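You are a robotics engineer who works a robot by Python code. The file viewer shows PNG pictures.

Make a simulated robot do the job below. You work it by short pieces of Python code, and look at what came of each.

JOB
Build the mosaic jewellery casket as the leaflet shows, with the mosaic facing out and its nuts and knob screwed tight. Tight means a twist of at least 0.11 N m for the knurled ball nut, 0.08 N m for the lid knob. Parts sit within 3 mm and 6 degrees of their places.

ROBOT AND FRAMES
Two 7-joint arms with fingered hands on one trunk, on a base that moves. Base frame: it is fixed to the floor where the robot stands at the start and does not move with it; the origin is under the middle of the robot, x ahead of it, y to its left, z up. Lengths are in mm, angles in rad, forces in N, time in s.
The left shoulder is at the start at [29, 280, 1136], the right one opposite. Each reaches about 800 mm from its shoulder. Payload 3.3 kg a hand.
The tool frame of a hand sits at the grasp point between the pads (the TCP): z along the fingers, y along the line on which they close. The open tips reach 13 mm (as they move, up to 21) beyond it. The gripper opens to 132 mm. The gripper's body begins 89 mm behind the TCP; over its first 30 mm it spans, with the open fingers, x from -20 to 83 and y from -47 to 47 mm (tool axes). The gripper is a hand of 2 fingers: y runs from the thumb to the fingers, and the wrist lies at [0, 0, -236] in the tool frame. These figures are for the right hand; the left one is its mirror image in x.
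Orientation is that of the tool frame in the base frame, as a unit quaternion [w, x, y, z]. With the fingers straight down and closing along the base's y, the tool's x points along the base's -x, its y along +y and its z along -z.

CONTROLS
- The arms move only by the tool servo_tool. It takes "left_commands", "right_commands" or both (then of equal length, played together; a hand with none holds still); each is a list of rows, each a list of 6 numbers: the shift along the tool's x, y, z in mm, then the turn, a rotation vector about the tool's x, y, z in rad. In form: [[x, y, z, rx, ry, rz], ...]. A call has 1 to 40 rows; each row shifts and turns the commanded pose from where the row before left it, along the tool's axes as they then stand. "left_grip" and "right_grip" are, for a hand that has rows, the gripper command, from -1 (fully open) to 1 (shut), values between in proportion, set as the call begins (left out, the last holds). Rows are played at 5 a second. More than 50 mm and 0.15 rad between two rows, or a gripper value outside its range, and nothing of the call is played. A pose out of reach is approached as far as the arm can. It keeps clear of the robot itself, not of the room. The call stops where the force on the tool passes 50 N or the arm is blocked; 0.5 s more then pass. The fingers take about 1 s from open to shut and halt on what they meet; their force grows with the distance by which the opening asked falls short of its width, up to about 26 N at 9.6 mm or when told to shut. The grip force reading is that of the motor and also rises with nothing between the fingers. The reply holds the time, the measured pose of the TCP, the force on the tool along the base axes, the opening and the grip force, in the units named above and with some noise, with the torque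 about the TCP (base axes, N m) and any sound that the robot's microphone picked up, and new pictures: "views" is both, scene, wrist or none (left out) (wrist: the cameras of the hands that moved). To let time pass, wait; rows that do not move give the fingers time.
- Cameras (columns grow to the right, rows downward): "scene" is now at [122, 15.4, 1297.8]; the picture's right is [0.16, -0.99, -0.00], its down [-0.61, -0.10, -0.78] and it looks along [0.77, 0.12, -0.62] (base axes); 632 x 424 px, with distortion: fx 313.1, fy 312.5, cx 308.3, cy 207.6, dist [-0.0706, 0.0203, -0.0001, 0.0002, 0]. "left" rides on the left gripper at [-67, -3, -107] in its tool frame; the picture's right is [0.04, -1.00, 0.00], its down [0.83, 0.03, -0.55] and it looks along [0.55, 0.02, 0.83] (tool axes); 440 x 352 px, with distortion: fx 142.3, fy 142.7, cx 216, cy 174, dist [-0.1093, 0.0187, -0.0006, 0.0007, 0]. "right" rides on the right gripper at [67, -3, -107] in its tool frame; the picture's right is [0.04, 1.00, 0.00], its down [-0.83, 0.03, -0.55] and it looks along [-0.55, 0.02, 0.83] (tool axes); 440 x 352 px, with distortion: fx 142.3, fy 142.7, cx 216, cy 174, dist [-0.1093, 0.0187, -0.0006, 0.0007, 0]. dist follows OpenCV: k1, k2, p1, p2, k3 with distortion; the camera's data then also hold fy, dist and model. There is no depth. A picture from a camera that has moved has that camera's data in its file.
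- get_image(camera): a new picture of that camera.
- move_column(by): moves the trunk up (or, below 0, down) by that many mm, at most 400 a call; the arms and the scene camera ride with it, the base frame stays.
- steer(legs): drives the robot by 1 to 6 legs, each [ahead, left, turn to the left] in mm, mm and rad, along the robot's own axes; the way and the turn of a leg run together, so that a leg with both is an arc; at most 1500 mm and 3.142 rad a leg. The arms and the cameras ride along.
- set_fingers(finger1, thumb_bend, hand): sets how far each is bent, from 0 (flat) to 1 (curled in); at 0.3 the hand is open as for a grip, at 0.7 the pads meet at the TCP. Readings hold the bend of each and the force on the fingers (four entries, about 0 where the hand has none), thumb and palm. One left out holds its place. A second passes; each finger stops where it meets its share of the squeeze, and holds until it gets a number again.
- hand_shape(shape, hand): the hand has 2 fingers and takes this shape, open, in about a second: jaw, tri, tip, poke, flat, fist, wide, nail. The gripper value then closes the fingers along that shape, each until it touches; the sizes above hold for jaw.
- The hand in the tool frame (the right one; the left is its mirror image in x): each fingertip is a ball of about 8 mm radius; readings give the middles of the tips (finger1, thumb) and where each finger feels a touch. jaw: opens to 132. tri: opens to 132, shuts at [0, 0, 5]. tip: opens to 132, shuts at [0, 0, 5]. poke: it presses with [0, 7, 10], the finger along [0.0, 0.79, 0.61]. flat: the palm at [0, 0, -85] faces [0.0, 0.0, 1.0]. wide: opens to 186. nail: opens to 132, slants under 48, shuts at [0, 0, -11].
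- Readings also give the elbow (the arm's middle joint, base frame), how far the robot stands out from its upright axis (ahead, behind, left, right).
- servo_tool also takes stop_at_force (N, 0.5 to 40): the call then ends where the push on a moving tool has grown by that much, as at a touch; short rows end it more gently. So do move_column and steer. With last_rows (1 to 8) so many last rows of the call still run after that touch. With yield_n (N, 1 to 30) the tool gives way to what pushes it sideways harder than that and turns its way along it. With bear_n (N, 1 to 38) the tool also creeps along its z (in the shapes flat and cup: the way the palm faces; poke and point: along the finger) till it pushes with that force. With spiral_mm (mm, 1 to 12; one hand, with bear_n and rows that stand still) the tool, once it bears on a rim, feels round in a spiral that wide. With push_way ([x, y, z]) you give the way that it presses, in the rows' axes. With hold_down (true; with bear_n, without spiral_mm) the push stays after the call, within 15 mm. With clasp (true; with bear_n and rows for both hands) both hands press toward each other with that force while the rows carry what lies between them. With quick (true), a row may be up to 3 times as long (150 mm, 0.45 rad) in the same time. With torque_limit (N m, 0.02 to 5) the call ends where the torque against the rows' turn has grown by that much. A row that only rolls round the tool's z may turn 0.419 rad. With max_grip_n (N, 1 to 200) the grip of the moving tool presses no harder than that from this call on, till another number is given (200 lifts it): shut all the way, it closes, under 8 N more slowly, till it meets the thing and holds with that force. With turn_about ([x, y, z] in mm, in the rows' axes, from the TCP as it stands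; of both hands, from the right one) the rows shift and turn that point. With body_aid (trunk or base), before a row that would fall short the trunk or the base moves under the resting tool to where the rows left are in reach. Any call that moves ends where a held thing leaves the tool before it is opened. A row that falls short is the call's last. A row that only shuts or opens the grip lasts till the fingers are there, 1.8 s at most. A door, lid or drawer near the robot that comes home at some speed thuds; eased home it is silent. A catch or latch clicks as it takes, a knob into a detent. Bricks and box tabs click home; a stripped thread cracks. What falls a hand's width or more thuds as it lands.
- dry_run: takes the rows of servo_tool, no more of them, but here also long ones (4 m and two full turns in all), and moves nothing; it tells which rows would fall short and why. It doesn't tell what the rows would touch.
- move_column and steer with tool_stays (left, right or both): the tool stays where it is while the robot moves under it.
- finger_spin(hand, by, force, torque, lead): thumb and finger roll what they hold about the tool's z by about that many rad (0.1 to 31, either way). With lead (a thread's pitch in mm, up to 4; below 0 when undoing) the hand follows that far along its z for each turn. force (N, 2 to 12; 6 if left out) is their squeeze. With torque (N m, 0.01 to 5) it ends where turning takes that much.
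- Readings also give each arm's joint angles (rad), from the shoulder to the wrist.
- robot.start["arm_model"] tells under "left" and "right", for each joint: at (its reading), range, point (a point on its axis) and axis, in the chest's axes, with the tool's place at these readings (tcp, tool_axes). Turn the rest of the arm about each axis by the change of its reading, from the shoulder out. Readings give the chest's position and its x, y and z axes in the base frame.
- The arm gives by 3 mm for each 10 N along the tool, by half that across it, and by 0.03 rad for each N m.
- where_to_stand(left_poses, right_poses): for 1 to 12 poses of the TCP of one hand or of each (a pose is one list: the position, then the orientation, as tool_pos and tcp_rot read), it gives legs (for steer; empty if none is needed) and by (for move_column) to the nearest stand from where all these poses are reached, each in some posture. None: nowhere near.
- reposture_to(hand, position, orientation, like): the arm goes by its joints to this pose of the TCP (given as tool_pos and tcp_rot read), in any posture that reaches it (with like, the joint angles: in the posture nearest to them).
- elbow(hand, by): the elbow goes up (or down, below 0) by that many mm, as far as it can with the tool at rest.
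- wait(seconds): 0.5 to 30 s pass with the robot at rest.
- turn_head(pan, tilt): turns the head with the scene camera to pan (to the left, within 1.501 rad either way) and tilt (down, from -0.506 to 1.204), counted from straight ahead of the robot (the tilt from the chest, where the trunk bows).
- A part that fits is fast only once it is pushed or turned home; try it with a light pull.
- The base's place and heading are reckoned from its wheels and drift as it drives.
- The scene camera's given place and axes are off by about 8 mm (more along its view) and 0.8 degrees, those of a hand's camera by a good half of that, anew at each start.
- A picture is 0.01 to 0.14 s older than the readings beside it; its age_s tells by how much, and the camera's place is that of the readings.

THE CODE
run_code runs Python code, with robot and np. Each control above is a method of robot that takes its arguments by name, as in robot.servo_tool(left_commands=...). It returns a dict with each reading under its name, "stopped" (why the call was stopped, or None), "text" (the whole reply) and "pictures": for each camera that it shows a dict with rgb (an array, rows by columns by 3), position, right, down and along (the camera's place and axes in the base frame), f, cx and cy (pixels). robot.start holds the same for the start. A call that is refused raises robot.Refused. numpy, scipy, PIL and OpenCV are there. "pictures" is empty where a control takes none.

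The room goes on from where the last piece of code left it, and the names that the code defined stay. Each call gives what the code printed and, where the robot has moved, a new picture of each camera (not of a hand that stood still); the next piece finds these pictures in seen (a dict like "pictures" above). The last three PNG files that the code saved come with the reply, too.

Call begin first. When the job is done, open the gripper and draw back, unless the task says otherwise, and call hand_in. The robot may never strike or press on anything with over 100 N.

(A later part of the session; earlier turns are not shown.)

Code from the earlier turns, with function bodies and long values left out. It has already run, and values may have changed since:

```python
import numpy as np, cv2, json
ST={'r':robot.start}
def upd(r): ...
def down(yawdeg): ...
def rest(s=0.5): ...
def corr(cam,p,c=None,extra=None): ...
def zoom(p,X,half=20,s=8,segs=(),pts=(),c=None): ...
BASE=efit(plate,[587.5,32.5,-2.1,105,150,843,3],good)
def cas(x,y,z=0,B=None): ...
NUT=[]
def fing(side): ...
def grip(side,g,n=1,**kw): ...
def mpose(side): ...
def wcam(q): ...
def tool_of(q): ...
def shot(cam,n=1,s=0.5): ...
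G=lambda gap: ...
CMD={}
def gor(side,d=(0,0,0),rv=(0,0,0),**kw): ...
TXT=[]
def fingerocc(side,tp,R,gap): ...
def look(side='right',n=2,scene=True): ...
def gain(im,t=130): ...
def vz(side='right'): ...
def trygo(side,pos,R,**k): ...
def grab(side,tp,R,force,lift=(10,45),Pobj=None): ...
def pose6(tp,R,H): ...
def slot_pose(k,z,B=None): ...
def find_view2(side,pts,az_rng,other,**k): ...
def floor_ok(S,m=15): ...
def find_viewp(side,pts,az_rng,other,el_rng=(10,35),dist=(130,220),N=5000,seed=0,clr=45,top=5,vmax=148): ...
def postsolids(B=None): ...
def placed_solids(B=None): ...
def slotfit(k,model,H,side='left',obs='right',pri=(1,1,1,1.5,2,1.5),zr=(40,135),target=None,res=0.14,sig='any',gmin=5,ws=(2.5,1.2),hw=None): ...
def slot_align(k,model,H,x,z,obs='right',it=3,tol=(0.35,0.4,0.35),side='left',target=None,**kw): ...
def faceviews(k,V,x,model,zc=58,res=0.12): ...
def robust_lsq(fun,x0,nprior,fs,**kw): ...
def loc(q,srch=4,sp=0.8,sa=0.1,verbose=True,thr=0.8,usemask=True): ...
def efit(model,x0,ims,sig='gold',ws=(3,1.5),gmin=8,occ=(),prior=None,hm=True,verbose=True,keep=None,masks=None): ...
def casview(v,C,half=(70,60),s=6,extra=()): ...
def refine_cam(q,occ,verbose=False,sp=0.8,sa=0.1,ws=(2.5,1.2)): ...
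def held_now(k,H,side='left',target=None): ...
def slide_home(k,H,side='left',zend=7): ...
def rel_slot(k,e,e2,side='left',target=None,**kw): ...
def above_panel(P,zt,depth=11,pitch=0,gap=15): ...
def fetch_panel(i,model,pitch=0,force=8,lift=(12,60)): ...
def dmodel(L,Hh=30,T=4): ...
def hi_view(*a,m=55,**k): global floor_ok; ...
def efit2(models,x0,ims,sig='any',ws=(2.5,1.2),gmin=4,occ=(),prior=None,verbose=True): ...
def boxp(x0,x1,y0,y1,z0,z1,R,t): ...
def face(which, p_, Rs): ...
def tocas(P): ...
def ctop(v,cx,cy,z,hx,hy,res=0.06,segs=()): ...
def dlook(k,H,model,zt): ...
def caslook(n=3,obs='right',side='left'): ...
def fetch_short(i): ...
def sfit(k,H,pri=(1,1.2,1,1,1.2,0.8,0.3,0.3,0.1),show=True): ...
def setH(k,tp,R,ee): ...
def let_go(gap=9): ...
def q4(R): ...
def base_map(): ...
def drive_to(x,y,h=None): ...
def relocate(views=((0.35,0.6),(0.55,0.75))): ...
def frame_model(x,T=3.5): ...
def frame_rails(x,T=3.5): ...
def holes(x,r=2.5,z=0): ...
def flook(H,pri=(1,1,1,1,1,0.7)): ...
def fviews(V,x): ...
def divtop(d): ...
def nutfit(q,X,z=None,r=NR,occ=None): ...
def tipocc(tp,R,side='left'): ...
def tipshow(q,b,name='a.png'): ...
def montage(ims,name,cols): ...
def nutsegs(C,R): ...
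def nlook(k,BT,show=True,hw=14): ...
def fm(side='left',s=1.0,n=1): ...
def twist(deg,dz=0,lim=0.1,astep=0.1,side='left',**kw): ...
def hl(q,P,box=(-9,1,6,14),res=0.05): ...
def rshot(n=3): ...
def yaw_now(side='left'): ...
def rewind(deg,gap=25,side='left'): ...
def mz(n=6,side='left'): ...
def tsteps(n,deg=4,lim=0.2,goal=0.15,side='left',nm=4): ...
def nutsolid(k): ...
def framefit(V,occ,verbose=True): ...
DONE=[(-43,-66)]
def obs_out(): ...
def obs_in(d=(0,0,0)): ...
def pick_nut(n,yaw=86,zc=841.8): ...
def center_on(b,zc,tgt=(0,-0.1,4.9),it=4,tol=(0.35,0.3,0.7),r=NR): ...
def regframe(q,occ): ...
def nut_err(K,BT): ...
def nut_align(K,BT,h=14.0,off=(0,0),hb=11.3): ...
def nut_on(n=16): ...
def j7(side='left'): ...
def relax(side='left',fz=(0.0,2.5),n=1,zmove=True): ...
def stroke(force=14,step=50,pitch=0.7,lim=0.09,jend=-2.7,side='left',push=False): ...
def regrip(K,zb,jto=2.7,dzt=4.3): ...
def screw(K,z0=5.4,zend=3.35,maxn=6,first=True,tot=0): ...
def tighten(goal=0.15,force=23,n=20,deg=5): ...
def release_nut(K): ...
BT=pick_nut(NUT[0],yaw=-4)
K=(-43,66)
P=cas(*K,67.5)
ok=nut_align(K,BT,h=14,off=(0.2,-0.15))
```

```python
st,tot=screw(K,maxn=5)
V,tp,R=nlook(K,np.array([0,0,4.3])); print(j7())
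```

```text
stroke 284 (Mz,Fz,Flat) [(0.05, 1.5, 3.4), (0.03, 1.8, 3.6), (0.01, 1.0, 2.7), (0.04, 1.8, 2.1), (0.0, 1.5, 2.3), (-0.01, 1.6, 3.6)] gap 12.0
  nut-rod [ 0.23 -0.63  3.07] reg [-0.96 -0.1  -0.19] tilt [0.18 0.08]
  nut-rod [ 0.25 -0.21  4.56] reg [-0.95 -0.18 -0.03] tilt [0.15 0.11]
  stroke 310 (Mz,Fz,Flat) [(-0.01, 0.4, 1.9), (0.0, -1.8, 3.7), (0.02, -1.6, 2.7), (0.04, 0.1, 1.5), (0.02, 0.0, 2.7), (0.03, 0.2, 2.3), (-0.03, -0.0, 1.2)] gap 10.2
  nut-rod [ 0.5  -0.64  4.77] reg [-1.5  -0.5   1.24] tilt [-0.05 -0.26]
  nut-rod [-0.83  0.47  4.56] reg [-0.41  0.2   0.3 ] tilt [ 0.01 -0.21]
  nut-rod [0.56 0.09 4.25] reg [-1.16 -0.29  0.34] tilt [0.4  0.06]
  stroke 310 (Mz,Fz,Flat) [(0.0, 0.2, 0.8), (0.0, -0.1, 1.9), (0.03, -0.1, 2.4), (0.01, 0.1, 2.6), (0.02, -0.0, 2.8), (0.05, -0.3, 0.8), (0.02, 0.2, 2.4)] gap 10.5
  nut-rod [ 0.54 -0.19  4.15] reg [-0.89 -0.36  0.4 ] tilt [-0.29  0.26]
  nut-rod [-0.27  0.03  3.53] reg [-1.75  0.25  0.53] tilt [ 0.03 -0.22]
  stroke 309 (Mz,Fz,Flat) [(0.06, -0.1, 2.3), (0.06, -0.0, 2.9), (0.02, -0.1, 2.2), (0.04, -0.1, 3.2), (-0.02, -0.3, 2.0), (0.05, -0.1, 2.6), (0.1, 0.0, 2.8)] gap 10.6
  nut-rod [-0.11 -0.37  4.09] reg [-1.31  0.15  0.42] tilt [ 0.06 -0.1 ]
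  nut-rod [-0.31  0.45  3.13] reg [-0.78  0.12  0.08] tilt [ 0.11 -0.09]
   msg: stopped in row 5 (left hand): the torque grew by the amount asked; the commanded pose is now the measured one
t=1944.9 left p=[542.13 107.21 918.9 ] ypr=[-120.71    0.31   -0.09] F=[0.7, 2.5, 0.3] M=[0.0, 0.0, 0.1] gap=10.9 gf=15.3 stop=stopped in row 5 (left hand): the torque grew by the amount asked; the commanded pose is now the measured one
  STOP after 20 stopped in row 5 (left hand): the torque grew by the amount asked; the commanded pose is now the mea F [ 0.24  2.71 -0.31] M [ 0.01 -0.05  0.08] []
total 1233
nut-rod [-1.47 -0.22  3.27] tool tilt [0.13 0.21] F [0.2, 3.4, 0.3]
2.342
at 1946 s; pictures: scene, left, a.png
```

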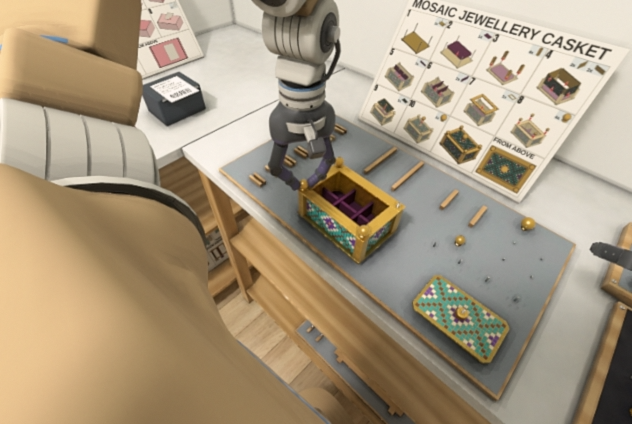

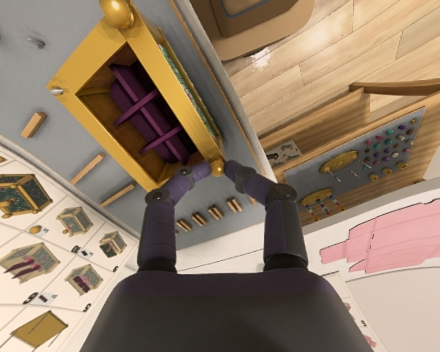

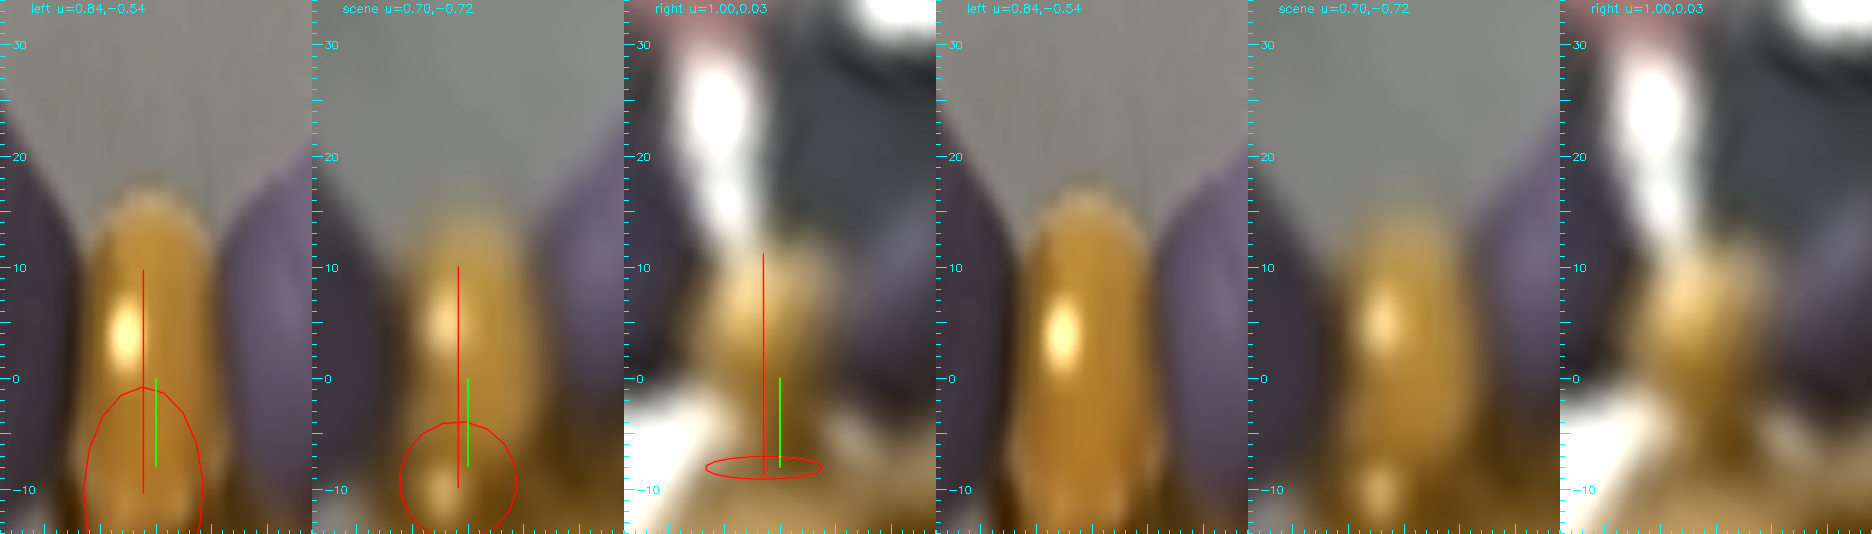

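```python
ok=tighten(); print(ok); fing('left')
```

```text
0 Mz 0.108 F [-1.7 -1.1 -0. ] [[0.0, 7.7, 5.5], [0.6, -6.9, 3.9]]  
1 Mz 0.092 F [ 0.7  2.5 -0.1] [[0.4, 7.9, 4.7], [-0.4, -7.2, 4.4]]  
2 Mz 0.128 F [ 1.2 -2.1 -0.1] [[0.1, 7.8, 4.9], [-0.1, -7.0, 3.8]]  
3 Mz 0.13 F [ 2.9 -0.8 -0.1] [[-0.5, 8.1, 5.2], [-0.7, -6.9, 3.3]]  
4 Mz 0.122 F [1.2 2.2 0.1] [[-0.2, 8.5, 5.2], [0.1, -6.2, 4.1]]  
5 Mz 0.14 F [ 0.6 -2.2 -0.2] [[-0.1, 7.7, 4.2], [-0.4, -7.0, 3.6]]  
   check [-0.03 -0.01  0.14] [ 0.8 -2.3 -0. ]
6 Mz 0.152 F [0.3 2.5 0.1] [[-0.7, 7.1, 4.9], [0.6, -7.3, 3.8]]  
   check [-0.01 -0.01  0.14] [-0.   2.5  0. ]
7 Mz 0.14 F [-0.3  2.   0.2] [[0.3, 8.1, 4.4], [-0.1, -7.6, 4.2]]  
   check [-0.   -0.01  0.15] [-0.2  2.2 -0. ]
True
tip 11.4 [[0.3, 12.9, 4.5], [-0.1, -11.8, 3.7]] [0.67, 0.67] 22.4 [21.5, 0.1, 0.0, 0.0, 23.6, 0.0]
at 1987 s; pictures: scene, left
```

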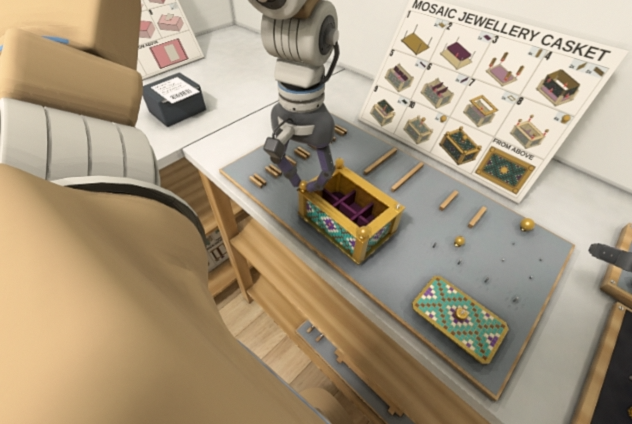

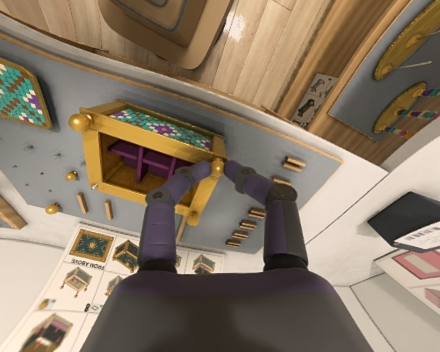

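```python
release_nut(K)
upd(robot.turn_head(pan=0.6,tilt=0.8))
for p,R_ in [(np.array([590,40,970.]),down(120)),(np.array([650,-60,965.]),down(50))]: trygo('left',p,R_,step=20)
BT=pick_nut(NUT[1],yaw=10,zc=841.6)
```

```text
zero (array([-0.01, -0.01, -0.  ]), array([ 0.1,  0. , -0.1]))
ball [ 681.21 -133.92  841.6     7.47] [ 0.48  0.25 28.75]
tcp [ 680.28 -133.7   846.19] ball [ 680.93 -133.96  841.6     7.49] in tool [-0.6  -0.39  4.58] [0.26 0.07 0.16]
tcp [ 679.52 -134.21  846.89] ball [ 680.92 -133.84  841.6     7.48] in tool [-1.43  0.11  5.3 ] [ 0.08 -0.18  0.11]
tcp [ 681.71 -133.48  847.36] ball [ 681.08 -133.65  841.6     7.47] in tool [ 0.66 -0.1   5.76] [-0.14  0.01  0.05]
tcp [ 682.25 -133.77  846.46] ball [ 681.35 -133.79  841.6     7.56] in tool [0.89 0.11 4.86] [-0.08 -0.2   0.06]
tcp [ 680.61 -133.6   846.36] ball [ 680.96 -133.93  841.6     7.53] in tool [-0.28 -0.41  4.76] [-0.1  -0.11 -0.14]
t=2020.0 left p=[ 680.27 -133.75  854.8 ] ypr=[ 9.93 -0.03  0.34] F=[0.0, -0.8, 0.4] M=[-0.04, -0.03, 0.0] gap=10.4 gf=4.8 stop=None
tip 10.4 [[0.1, 13.5, 5.3], [-0.9, -14.1, 5.0]] [0.66, 0.67] 4.8 [5.1, 0.0, 0.0, 0.0, 5.1, 0.0]
[-0.2   0.42  4.71] [-0.18  0.51  4.72]
at 2021 s; pictures: scene, left, a.png
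```

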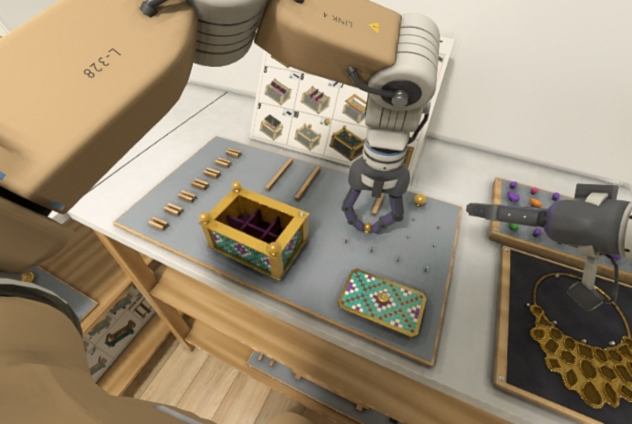

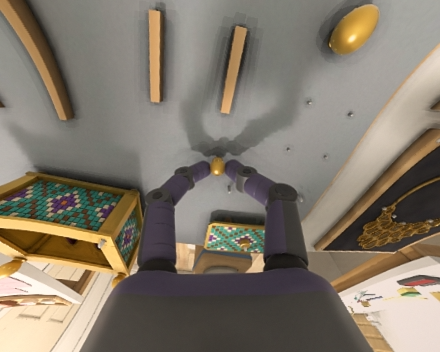

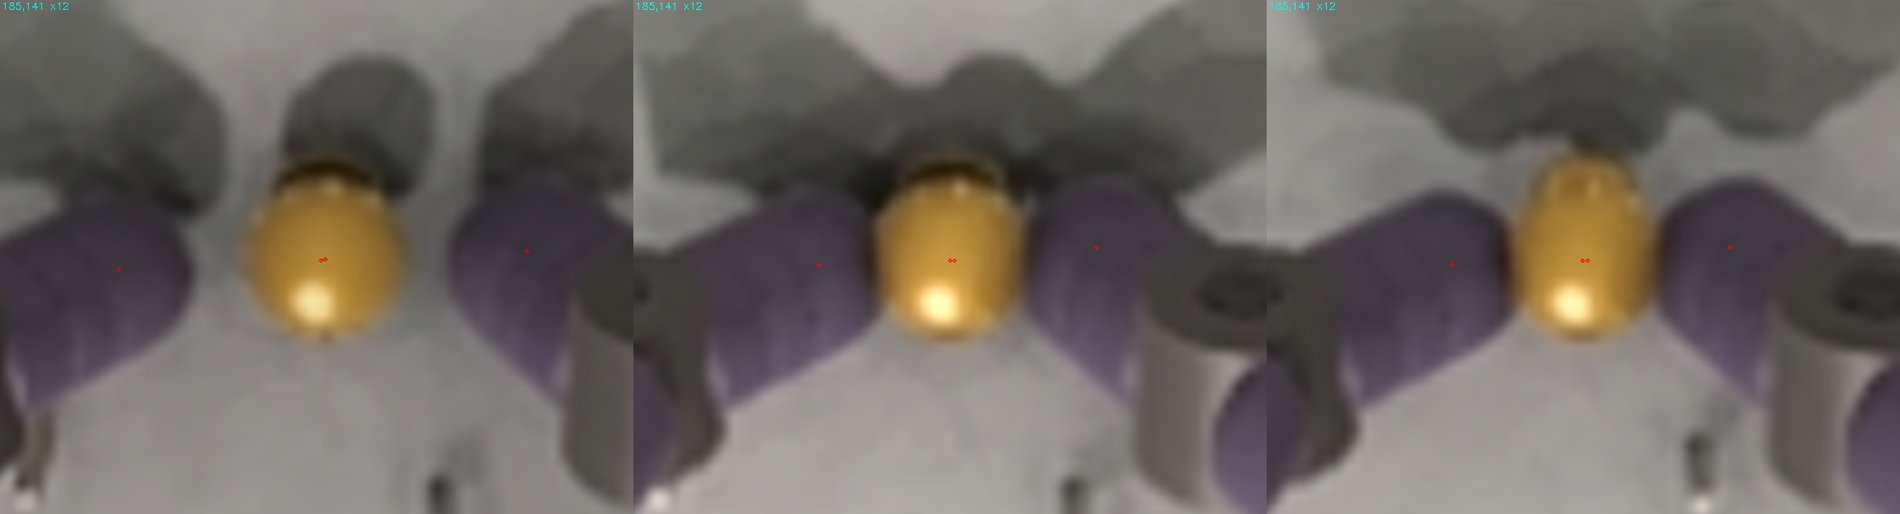

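```python
gor('left',[0,0,108],step=10); CMD['left']=vz('left')
K=(43,-66); P=cas(*K,67.5)
for p,R_ in [(np.array([655,-90,968.]),down(80)),(np.array([635,-60,968.]),down(150)),(np.r_[P[:2],962],down(205))]:
    trygo('left',p,R_,step=15,astep=0.12)
print(ST['r']['left_joint angles'])
trygo('left',P+[0,0,11.3+BT[2]+11],down(205),step=5)
ok=nut_align(K,BT,h=20); print(ok)
V,tp,R=nlook(K,BT)
```

```text
[2.327, 0.541, -2.114, 1.848, -1.271, 0.532, 1.848]
  nut-rod [ 0.1   0.09 25.83] reg [-0.41  0.95  0.09] tilt [-0.01 -0.22]
  nut-rod [ 0.61 -0.1  19.59] reg [-0.19  0.56 -0.16] tilt [ 0.03 -0.2 ]
  nut-rod [-0.2   0.48 19.97] reg [-0.12  0.55 -0.35] tilt [-0.17  0.22]
  nut-rod [-0.88 -0.86 20.21] reg [-0.2   0.56 -0.06] tilt [-0.04 -0.24]
  nut-rod [ 0.38  0.04 20.15] reg [-0.18  0.6  -0.53] tilt [-0.04 -0.27]
True
nut-rod [-0.74  0.7  19.97] tool tilt [0.14 0.48] F [-0.2, 0.7, 0.0]
at 2043 s; pictures: scene, left, a.png
```

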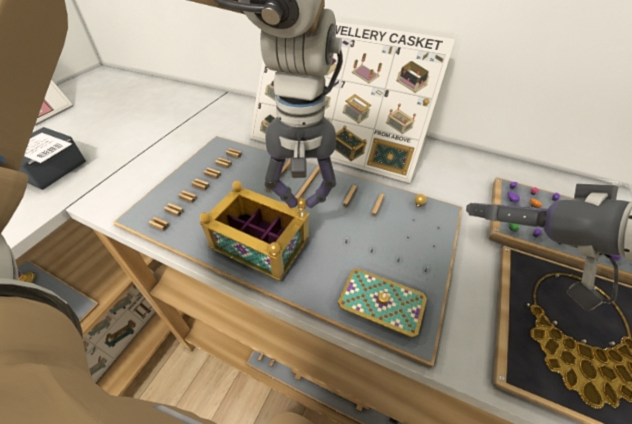

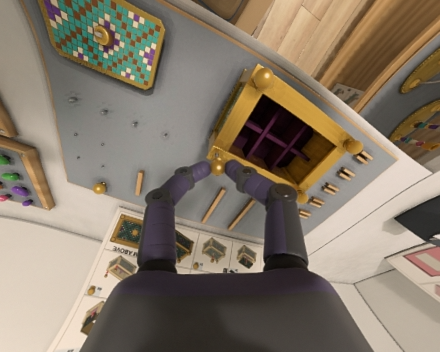

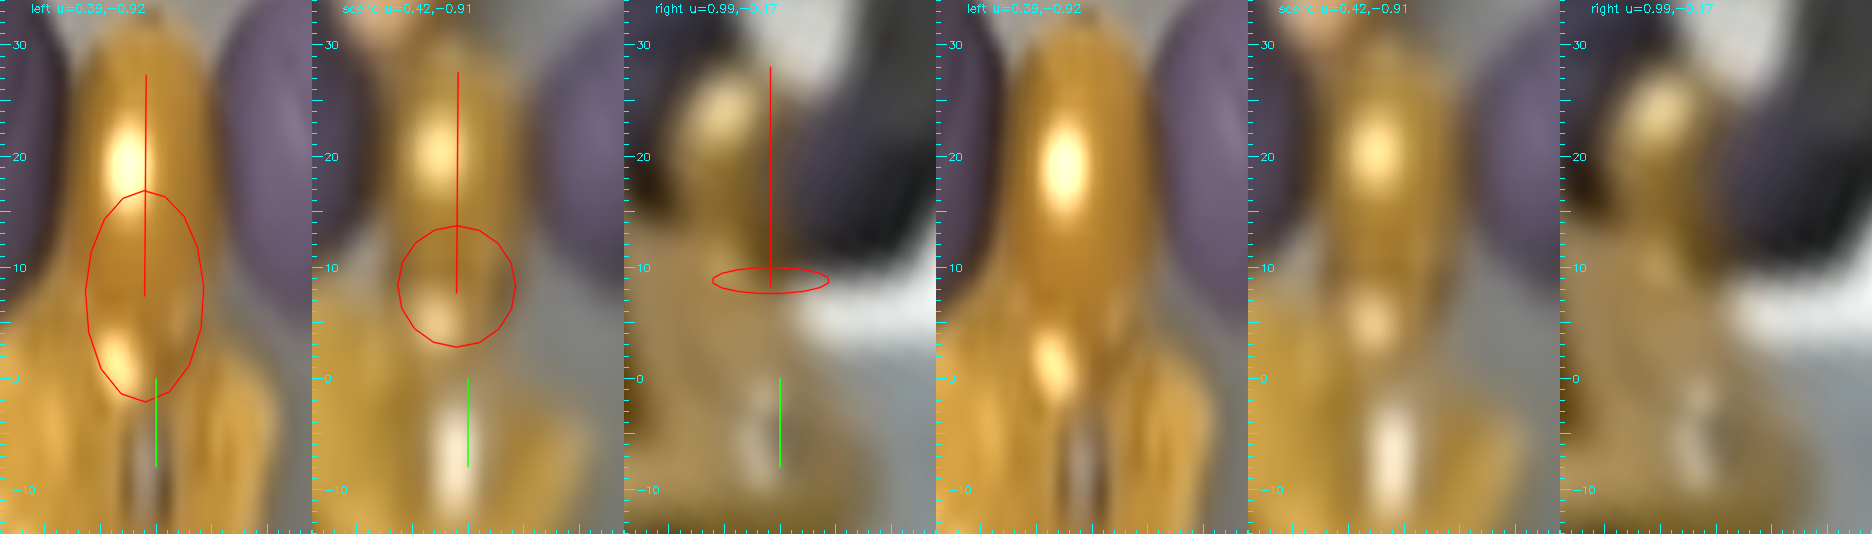

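```python
gor('left',[0.15,-0.1,-6],step=1.3,stop_at_force=2)
ok=nut_align(K,BT,h=14); print(ok)
if ok:
    nut_on(); d,_=nut_err(K,BT)
V,tp,R=nlook(K,BT)
```

```text
nut-rod [-0.44  0.29 13.89] reg [-0.04  0.5   0.13] tilt [0.04 0.41]
  nut-rod [ 0.84  0.06 13.86] reg [-0.07  0.66 -0.38] tilt [ 0.23 -0.11]
  nut-rod [-0.11 -0.31 14.78] reg [-0.03  0.63 -0.37] tilt [-0.25  0.01]
True
  0 [-0.14  0.2  -0.01];  1 [-0.02 -0.14 -0.45];  2 [0.54 0.2  0.01];  3 [-0.04 -0.37 -0.4 ];  4 [-0.27 -0.22 -0.28];  5 [ 0.1  -0.3  -0.14];  6 [ 0.02  0.05 -0.06];  7 [ 0.12  0.05 -0.19];  8 [ 0.34  0.16 -0.28];  9 [ 0.   -0.07  0.09];  10 [-0.06  0.16 -0.37];  11 [ 0.34 -0.53 -0.15];  12 [1.07 0.35 0.19];  13 [1.57 1.4  0.95];  14 [ 1.24 -0.79  2.6 ];
  nut-rod [0.24 0.02 4.28] reg [-0.07  0.66 -0.15] tilt [-0.27 -0.06]
nut-rod [0.28 0.56 4.18] tool tilt [-0.27  0.02] F [1.4, 0.1, 3.9]
at 2066 s; pictures: scene, left, a.png
```

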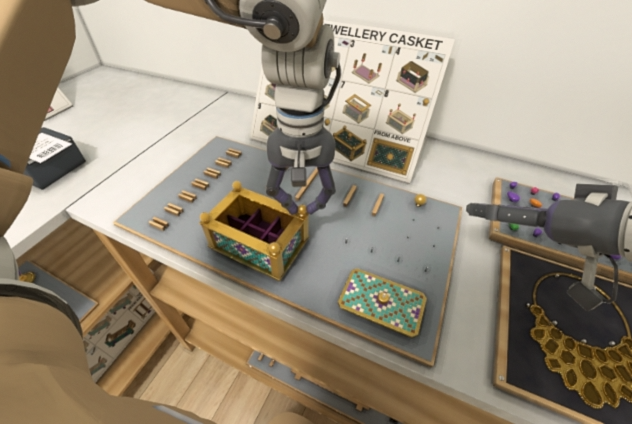

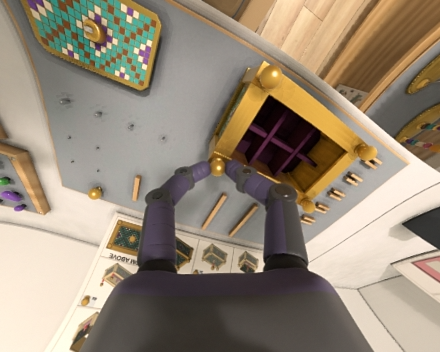

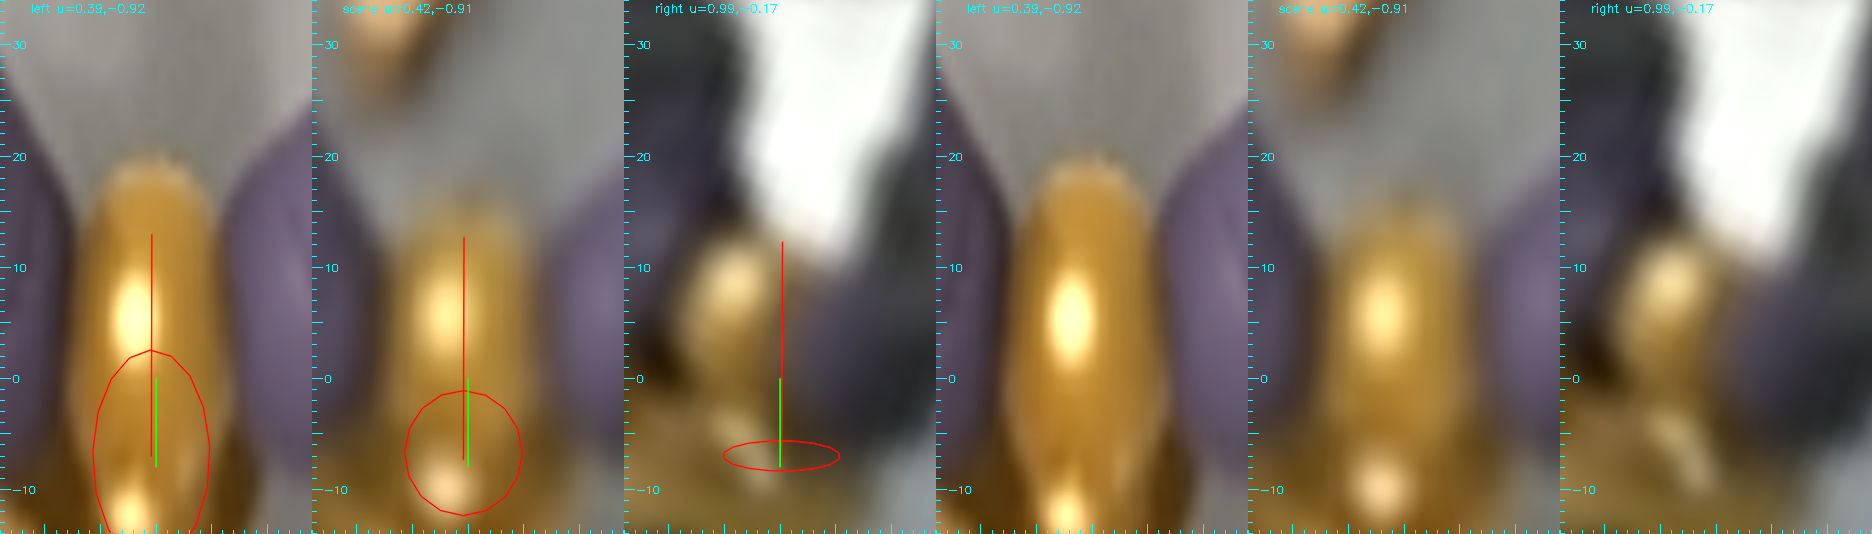

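```python
gor('left',[0,0,0.3])
st,tot=screw(K,maxn=5)
V,tp,R=nlook(K,np.array([0,0,4.3])); print(j7())
```

```text
stroke 263 (Mz,Fz,Flat) [(0.02, 0.6, 2.0), (0.04, 0.3, 2.2), (-0.01, 1.1, 4.2), (0.04, 1.3, 2.6), (0.0, 0.5, 2.0), (0.04, 1.4, 1.9)] gap 9.3
  nut-rod [-0.52  0.06  3.73] reg [-1.1  -0.36  0.4 ] tilt [-0.29  0.02]
  nut-rod [-0.56 -0.77  4.92] reg [-0.29 -0.29 -0.16] tilt [-0.25  0.05]
  nut-rod [0.07 0.79 4.76] reg [-0.31 -0.26  0.17] tilt [-0.31  0.01]
  stroke 308 (Mz,Fz,Flat) [(-0.01, -0.2, 1.6), (0.03, 0.6, 1.7), (0.03, -0.0, 1.7), (0.01, 0.1, 1.6), (0.01, 0.2, 1.8), (0.01, -0.1, 2.5), (-0.05, -0.2, 1.6)] gap 8.2
  nut-rod [0.51 0.21 4.5 ] reg [-0.95 -1.36  0.3 ] tilt [ 0.55 -0.25]
  nut-rod [-1.63  0.12  4.88] reg [-0.32 -1.01  0.48] tilt [-0.21  0.03]
  nut-rod [0.39 0.61 4.23] reg [-2.09 -0.26  0.34] tilt [-0.23  0.05]
  stroke 306 (Mz,Fz,Flat) [(0.0, 0.1, 2.0), (0.01, -0.1, 2.7), (0.02, -0.2, 2.0), (0.06, -0.0, 3.6), (0.0, -0.1, 2.6), (0.01, 0.2, 3.3), (0.04, -1.0, 2.1)] gap 10.2
  nut-rod [-0.51  0.57  3.1 ] reg [-0.84 -0.67  0.38] tilt [ 0.02 -0.04]
  nut-rod [0.6  0.03 4.11] reg [-0.53  0.19 -0.73] tilt [-0.02 -0.03]
  nut-rod [-0.24 -0.2   4.12] reg [-1.67 -0.75  0.55] tilt [ 0.01 -0.05]
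  stroke 307 (Mz,Fz,Flat) [(-0.02, -0.1, 1.7), (-0.01, -0.3, 2.3), (0.03, -0.0, 3.0), (0.01, 0.1, 1.5), (0.05, -0.2, 2.9), (0.07, -0.2, 2.1), (0.14, -0.1, 3.0)] gap 10.7
  nut-rod [-0.23  0.69  4.17] reg [-1.14 -0.28  0.29] tilt [0.07 0.11]
short by [0.58 1.95 6.74] 1.0541445818926527 dt 0.5
t: 2218.3
left_tool_pos: [621.2, -31.9, 922.6]
left_tcp_rot: [-0.002, 0.822, 0.569, 0.0]
left_force: [-1.1, 0.3, 0.1]
left_moment: [-0.01, 0.0, 0.01]
left_finger_gap: 25.4
left_grasp_force: 0.1
left_shape: tip
left_bend: [0.62, 0.62]
left_finger forces: [0.1, 0.1, 0.1, 0.1, 0.1, 0.0]
left_fingertips: [[0.4, 19.7, 5.1], [0.2, -20.9, 5.5]]
left_joint angles: [2.182, 0.569, -2.056, 1.871, -1.281, 0.398, 2.651]
left_elbow: [516.8, 144.0, 1266.4]
right_tool_pos: [649.1, -281.9, 987.5]
right_tcp_rot: [0.353, -0.239, 0.842, 0.33]
right_force: [-0.7, 0.0, -1.3]
right_moment: [0.04, 0.0, 0.0]
right_finger_gap: 6.3
right_grasp_force: 0.1
right_shape: jaw
right_bend: [0.69, 0.67]
right_finger forces: [0.0, 0.1, 0.0, 0.1, 0.0, 0.0]
right_fingertips: [[-0.1, 9.6, 5.4], [-0.6, -12.0, 4.4]]
right_joint angles: [2.002, 0.449, -2.117, 1.84, -0.127, 0.021, 0.742]
right_elbow: [393.7, -646.8, 1229.7]
left joints allow a turn about the tool's z of: [5.76, -0.349]
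trunk travel left (down, up): [-421.0, 340.0]
robot x, y, heading: [183.8, -212.3, -0.195]
stands out: [507.0, 311.0, 486.0, 453.0]
chest position: [199.6, -216.1, 1139.9]
chest axes: [[0.98, -0.1935, -0.0475], [0.1937, 0.9811, -0.0004], [0.0466, -0.0088, 0.9989]]
head pan, tilt: [0.6, 0.798]
Traceback (most recent call last):
  File "code185", line 27, in screw
    if not(first and i==0): regrip(K,max(zend,z0-0.7*tot/360))
                            ~~~~~~^^^^^^^^^^^^^^^^^^^^^^^^^^^^
  File "code185", line 24, in regrip
    gor('left',-d*0.8+[0,0,2.5],dr); gor('left',[0,0,-2.5],step=1.3,stop_at_force=3)
    ~~~^^^^^^^^^^^^^^^^^^^^^^^^^^^^
  File "code29", line 19, in gor
    p,R=CMD[side]; return go(side,p+np.array(d,float),Rot.from_rotvec(np.array(rv,float)).as_matrix()@R,**kw)
                          ~~^^^^^^^^^^^^^^^^^^^^^^^^^^^^^^^^^^^^^^^^^^^^^^^^^^^^^^^^^^^^^^^^^^^^^^^^^^^^^^^^^
  File "code33", line 28, in go
    if not ok: print(r['text']); raise Abort('short')
                                 ^^^^^^^^^^^^^^^^^^^^
Abort: short
at 2218 s; pictures: scene, left
```

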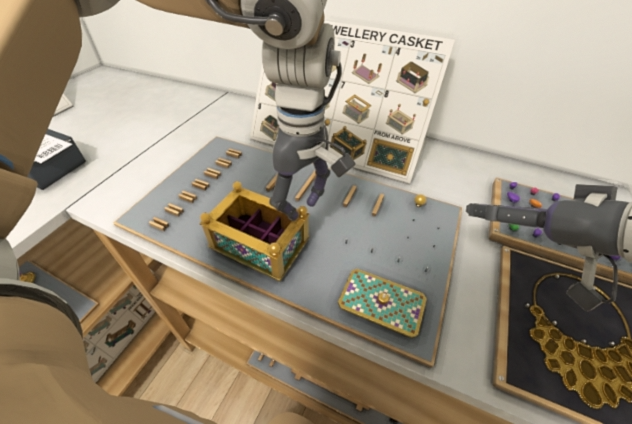

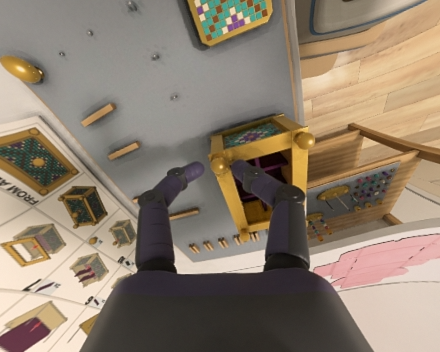

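```python
rest(); CMD['left']=vz('left'); print(CMD['left'][0],mpose('left')[0])
def recentre(K,zb,dzt=4.3,it=4):
    for i in range(it):
        d,R2=nut_err(K,np.array([0,0,dzt])); d[2]-=zb
        if abs(d[:2]).max()<0.5 and abs(d[2])<0.5: break
        CMD['left']=vz('left') if i==0 else CMD['left']
        gor('left',-d*0.8+[0,0,2.5]); gor('left',[0,0,-2.5],step=1.3,stop_at_force=3)
recentre(K,3.35)
ok=tighten(); print(ok); fing('left')
```

```text
[619.04 -32.92 921.8 ] [619.27 -30.61 922.6 ]
  nut-rod [0.56 0.43 6.59] reg [-0.71 -1.36 -0.28] tilt [-0.09  0.12]
  nut-rod [-0.17  0.05  3.78] reg [-2.12 -0.87 -0.41] tilt [-0.    0.14]
0 Mz 0.045 F [-2.4  0.8  0.4] [[-0.7, 6.5, 5.0], [-0.2, -8.2, 3.7]]  
1 Mz 0.098 F [1.4 2.2 0.5] [[-0.1, 8.0, 5.5], [0.3, -7.1, 3.7]]  
2 Mz 0.08 F [-0.6  0.7 -0. ] [[0.1, 8.0, 5.5], [0.5, -7.2, 4.5]]  
3 Mz 0.095 F [1.5 2.  0.9] [[-0.3, 8.4, 5.6], [0.1, -7.7, 4.0]]  
4 Mz 0.115 F [-0.4 -2.4  0.1] [[0.3, 8.0, 5.1], [0.3, -6.4, 4.3]]  
5 Mz 0.128 F [2.1 1.5 0. ] [[0.3, 7.8, 5.3], [-0.6, -8.0, 3.5]]  
6 Mz 0.143 F [ 1.9  1.6 -0. ] [[-0.2, 8.1, 5.5], [-0.1, -6.5, 3.9]]  
   check [ 0.01 -0.01  0.14] [ 1.8  1.6 -0. ]
7 Mz 0.132 F [1.5 1.5 0. ] [[0.1, 7.6, 5.0], [-0.1, -7.0, 5.5]]  
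8 Mz 0.143 F [-1.9  0.8 -0.1] [[0.0, 8.3, 5.2], [0.8, -7.5, 3.9]]  
   check [0.01 0.02 0.14] [-2.   0.6 -0. ]
9 Mz 0.148 F [ 0.7  1.4 -0. ] [[-0.1, 8.5, 4.6], [-1.0, -7.9, 4.3]]  
   check [ 0.01 -0.01  0.15] [0.9 1.3 0.1]
True
tip 10.9 [[-0.2, 12.9, 4.8], [0.7, -12.6, 3.8]] [0.68, 0.67] 23.0 [22.2, 0.1, 0.1, 0.0, 23.3, 0.1]
at 2270 s; pictures: scene, left
```

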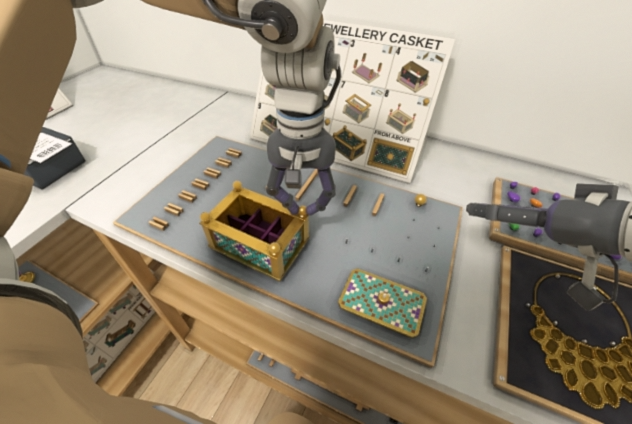

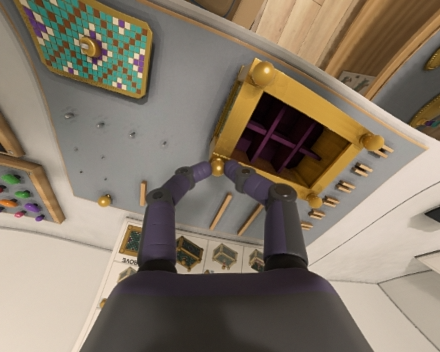

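```python
grip('left',1,max_grip_n=6); rest(); rewind(20); recentre(K,3.35); print('zero',mz(6))
def recheck(force=25,n=7,deg=4):
    grip('left',1,max_grip_n=force); rest(); relax(n=2,zmove=False); o=[]
    for i in range(n):
        r=twist(deg,0,0.2,astep=0.035); m,f=mz(6); o.append(m[2])
        if r['stopped'] or m[2]>=0.158 or abs(f[2])>4: break
        lat=np.where(abs(f[:2])>1.5,f[:2]*0.07,0)
        if abs(lat).max()>0: gor('left',[lat[0],lat[1],0])
    print('Mz per',deg,'deg:',o,'F',f,ST['r']['left_touch'],r['stopped'],r.get('sound')); return o
o=recheck()
```

```text
nut-rod [-0.2   0.43  3.57] reg [-0.41 -0.04 -0.03] tilt [0.05 0.02]
zero (array([-0.01,  0.01,  0.  ]), array([ 0. ,  0. , -0.2]))
Mz per 4 deg: [np.float64(0.08), np.float64(0.113), np.float64(0.108), np.float64(0.13), np.float64(0.132), np.float64(0.057), np.float64(0.012)] F [ 2.1 -1.3 -0.4] [[-0.6, 8.0, 5.7], [-2.5, -7.6, 4.2]] None None
at 2310 s; pictures: scene, left
```

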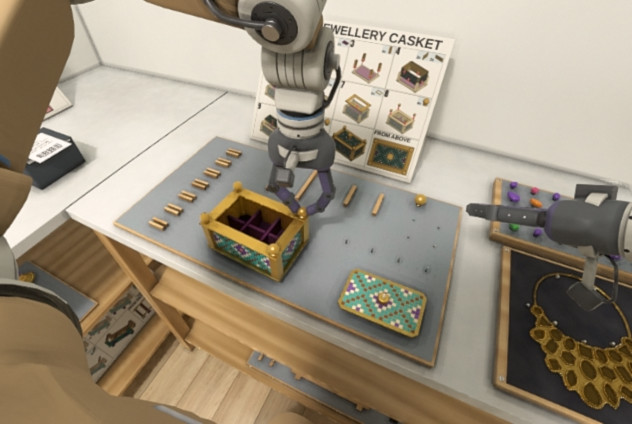

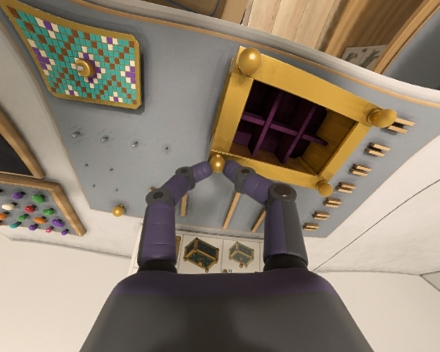

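```python
print(ST['r']['text'][:900])
q=loc(shot('left',3),verbose=False); tp,R=tool_of(q); q2,e_=regframe(q,fingerocc('left',tp,R,12)); print(e_, tool_of(q2)[1].T@(cas(*K,70.85)-tool_of(q2)[0]))
qs=loc(shot('scene',3,0),verbose=False)
y=framefit([q,qs],fingerocc('left',tp,R,12)+[nutsolid(K)]); print(tocas(y[:3]),y[3]-BASE[2])
montage([tipshow(q,np.r_[cas(*K,70.85)]),gain(zoom(qs,cas(*K,70),(32,26),12))],'a.png',2)
```

```text
t: 2310.0
left_tool_pos: [623.3, -32.4, 919.4]
left_tcp_rot: [-0.001, 0.995, 0.102, 0.004]
left_force: [2.6, -0.5, 0.5]
left_moment: [0.01, -0.01, -0.01]
left_finger_gap: 10.2
left_grasp_force: 24.6
left_shape: tip
left_bend: [0.68, 0.67]
left_finger forces: [22.2, 0.0, 0.1, 0.0, 19.0, 0.0]
left_fingertips: [[-0.3, 11.7, 4.9], [0.4, -11.8, 4.2]]
left_touch: [[-0.6, 8.0, 5.7], [-2.5, -7.6, 4.2]]
left_joint angles: [2.238, 0.546, -2.154, 1.895, -1.185, 0.412, 1.676]
left_elbow: [511.4, 140.7, 1279.1]
right_tool_pos: [649.3, -281.9, 987.4]
right_tcp_rot: [0.353, -0.239, 0.842, 0.33]
right_force: [0.4, 0.5, 0.0]
right_moment: [-0.02, -0.01, 0.0]
right_finger_gap: 6.3
right_grasp_force: 0.1
right_shape: jaw
right_bend: [0.69, 0.67]
right_finger forces: [0.1, 0.1, 0.0, 0.1, 0.0, 0.0]
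right_fingertips: [[-0.1, 9.6, 5.4], [-0.6, -12.0, 4.4]]
right_joint angles: [2.004, 0.449, -2.115, 1.843, -0.1
[-1.35 -0.06  0.21 -0.02  0.05 -0.59] [-2.61  0.45  3.97]
fit [580.56  36.8  903.09  -5.68] sd [0.04 0.08 0.11 0.07] n [173, 162, 102] med 0.19
[-0.46 -0.38 59.33] -1.475895610600113
at 2311 s; pictures: scene, a.png
```

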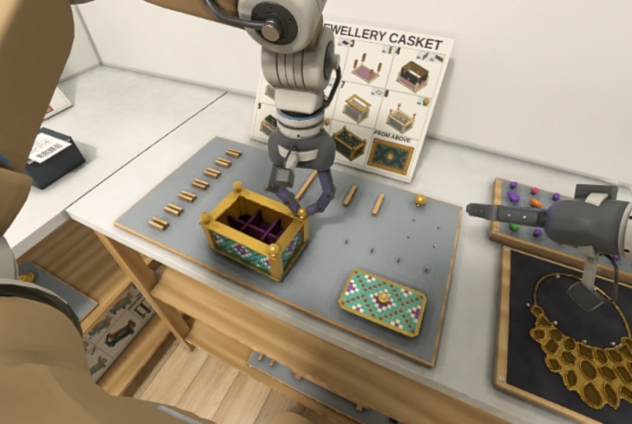

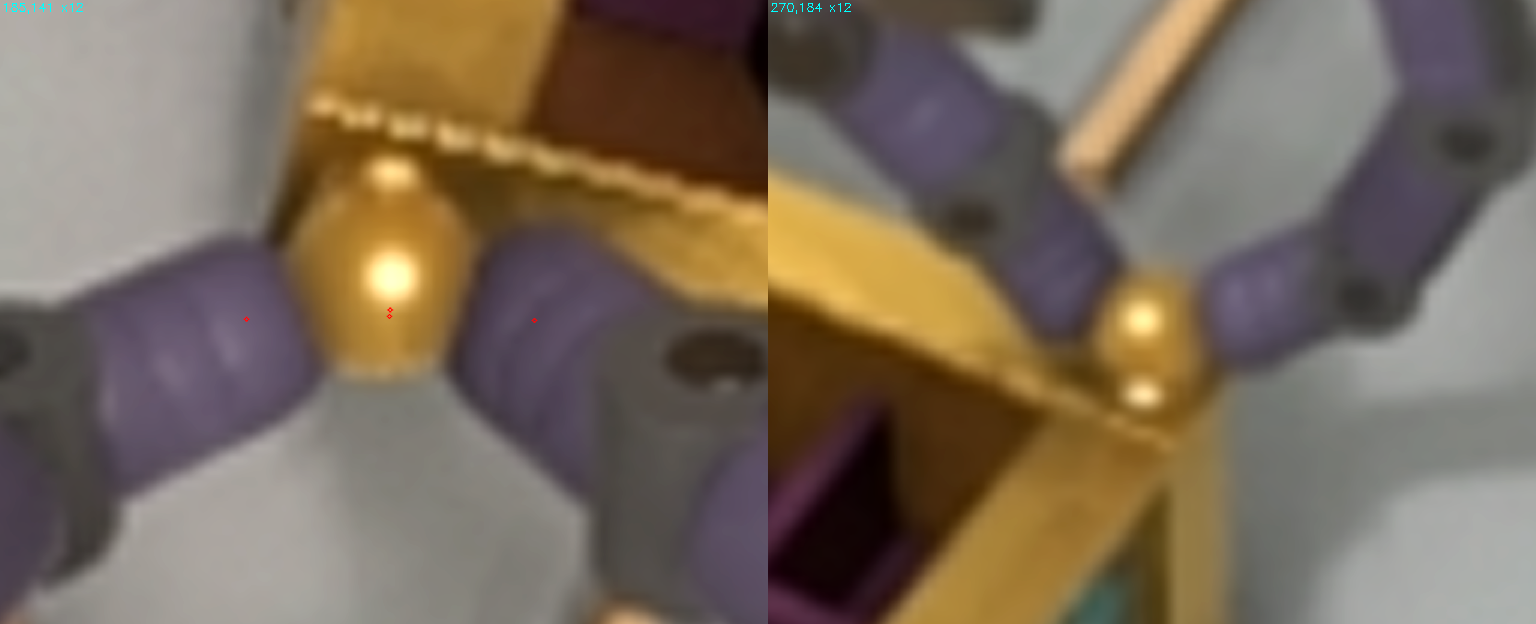

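```python
STD=set(ST['r'].keys())|{'dt','left_touch','right_touch'}
def upd(r):
    ST['r']=r
    ex=[k for k in r if k not in STD and 'joints allow' not in k]
    if ex: print('  EXTRA KEYS',{k:r[k] for k in ex})
    for ln in r['text'].split('\n'):
        if any(w in ln.lower() for w in('sound','crack','thud','click','heard')): print('  SOUND:',ln)
    return r
grip('left',1,max_grip_n=6); rest(); grip('left',G(27)); rest()
def rebase(extra=()):
    q,qs,tp,R,occ=look('left',3); y=framefit([q,qs],list(occ)+list(extra),verbose=False); print('casket moved',tocas(y[:3])-[0,0,59.5],y[3]-BASE[2])
    BASE[0],BASE[1],BASE[2]=y[0],y[1],y[3]
rebase([nutsolid(K)])
gor('left',[0,0,3]); CMD['left']=vz('left')
recentre(K,3.35,it=5)
q=loc(shot('left',3),verbose=False); i0=tipshow(q,np.r_[cas(*K,70.85)])
o=recheck(force=23,n=4)
q=loc(shot('left',3),verbose=False); montage([i0,tipshow(q,np.r_[cas(*K,70.85)])],'a.png',2)
```

```text
casket moved [-0.42 -0.14  0.54] -1.5329465264417257
  nut-rod [2.06 1.88 6.94] reg [ 0.02 -0.17 -0.28] tilt [ 0.3  -0.06]
  nut-rod [0.76 0.78 3.96] reg [-0.2  -0.18 -0.16] tilt [ 0.38 -0.05]
  nut-rod [0.39 0.11 4.19] reg [-0.14 -0.24  0.44] tilt [0.25 0.01]
  nut-rod [-0.89 -0.09  2.56] reg [-0.18 -0.17  0.11] tilt [ 0.32 -0.05]
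  nut-rod [ 0.8  -0.26  3.83] reg [-0.05 -0.32  0.54] tilt [0.29 0.01]
Mz per 4 deg: [np.float64(0.1), np.float64(0.092), np.float64(0.055), np.float64(0.062)] F [ 0.6 -2.5 -0. ] [[-0.5, 9.2, 5.4], [-1.2, -7.2, 4.4]] None None
at 2346 s; pictures: scene, left, a.png
```

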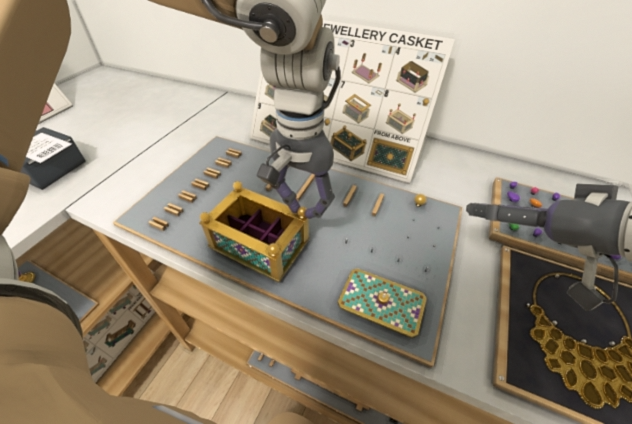

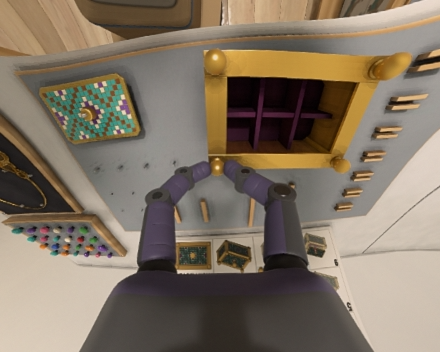

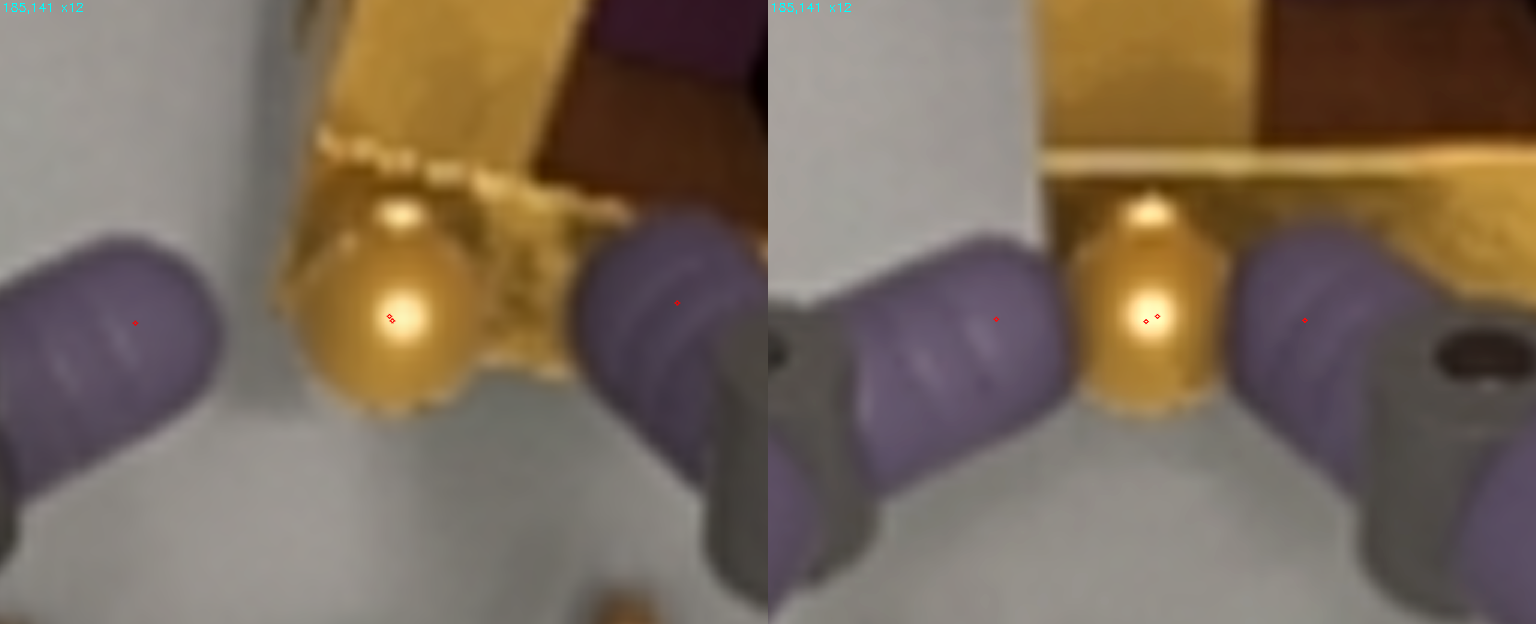

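```python
q,qs,tp,R,occ=look('left',3); y=framefit([q,qs],list(occ)+[nutsolid(K)],verbose=False); print('casket moved',tocas(y[:3])-[0,0,59.5],y[3]-BASE[2])
import collections
c=collections.Counter()
for t in TXT[-900:]:
    for l in t[4].split('\n'):
        if not l.startswith(('t:','left_','right_','trunk','robot x','stands','chest','head')) and 'joints allow' not in l: c[l[:100]]+=1
print(c); print(mz(6))
```

```text
casket moved [-0.02  0.21  0.06] -0.06384650872370923
Counter({'stopped in row 4 (left hand): the torque grew by the amount asked; the commanded pose is now the mea': 1, 'stopped in row 5 (left hand): the torque grew by the amount asked; the commanded pose is now the mea': 1})
(array([-0.01,  0.  ,  0.08]), array([-0. , -2.5,  0.1]))
at 2350 s; pictures: scene
```

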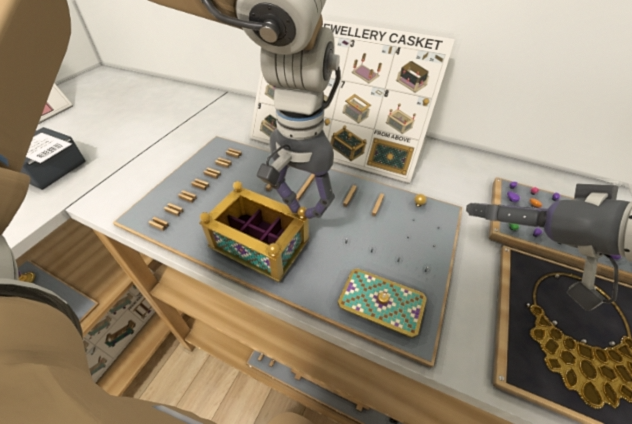

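```python
def probe(n=14,deg=3,goal=0.14):
    ims=[]
    for i in range(n):
        r=twist(deg,0,0.2,astep=0.035); m,f=mz(6); print(i,'Mz',m[2],'F',f,ST['r']['left_touch'],ST['r']['left_finger forces'][0],ST['r']['left_finger forces'][4])
        if i%2==0:
            q=wcam(corr('left',robot.get_image(camera='left')['pictures']['left'])); q['rgb']=shot('left',5,0)['rgb']; ims.append(gain(zoom(q,None,(14,14),16,c=(217,167)) if False else zoom(q,CMD['left'][0],(14,14),16,c=(217,166))))
        if r['stopped'] or m[2]>=goal or abs(f[2])>4: break
        lat=np.where(abs(f[:2])>1.2,f[:2]*0.07,0)
        if abs(lat).max()>0: gor('left',[lat[0],lat[1],0])
    montage(ims,'a.png',4)
probe()
```

```text
0 Mz 0.103 F [ 1.8 -1.3  0. ] [[-0.5, 9.1, 4.5], [0.5, -7.8, 4.3]] 21.7 20.5
1 Mz 0.128 F [0.9 1.2 0. ] [[0.3, 7.9, 4.4], [0.0, -7.1, 4.4]] 21.5 22.7
2 Mz 0.142 F [-2.3  2.3  0.1] [[0.2, 8.2, 4.4], [0.4, -8.5, 3.7]] 21.6 23.4
at 2362 s; pictures: scene, left, a.png
```

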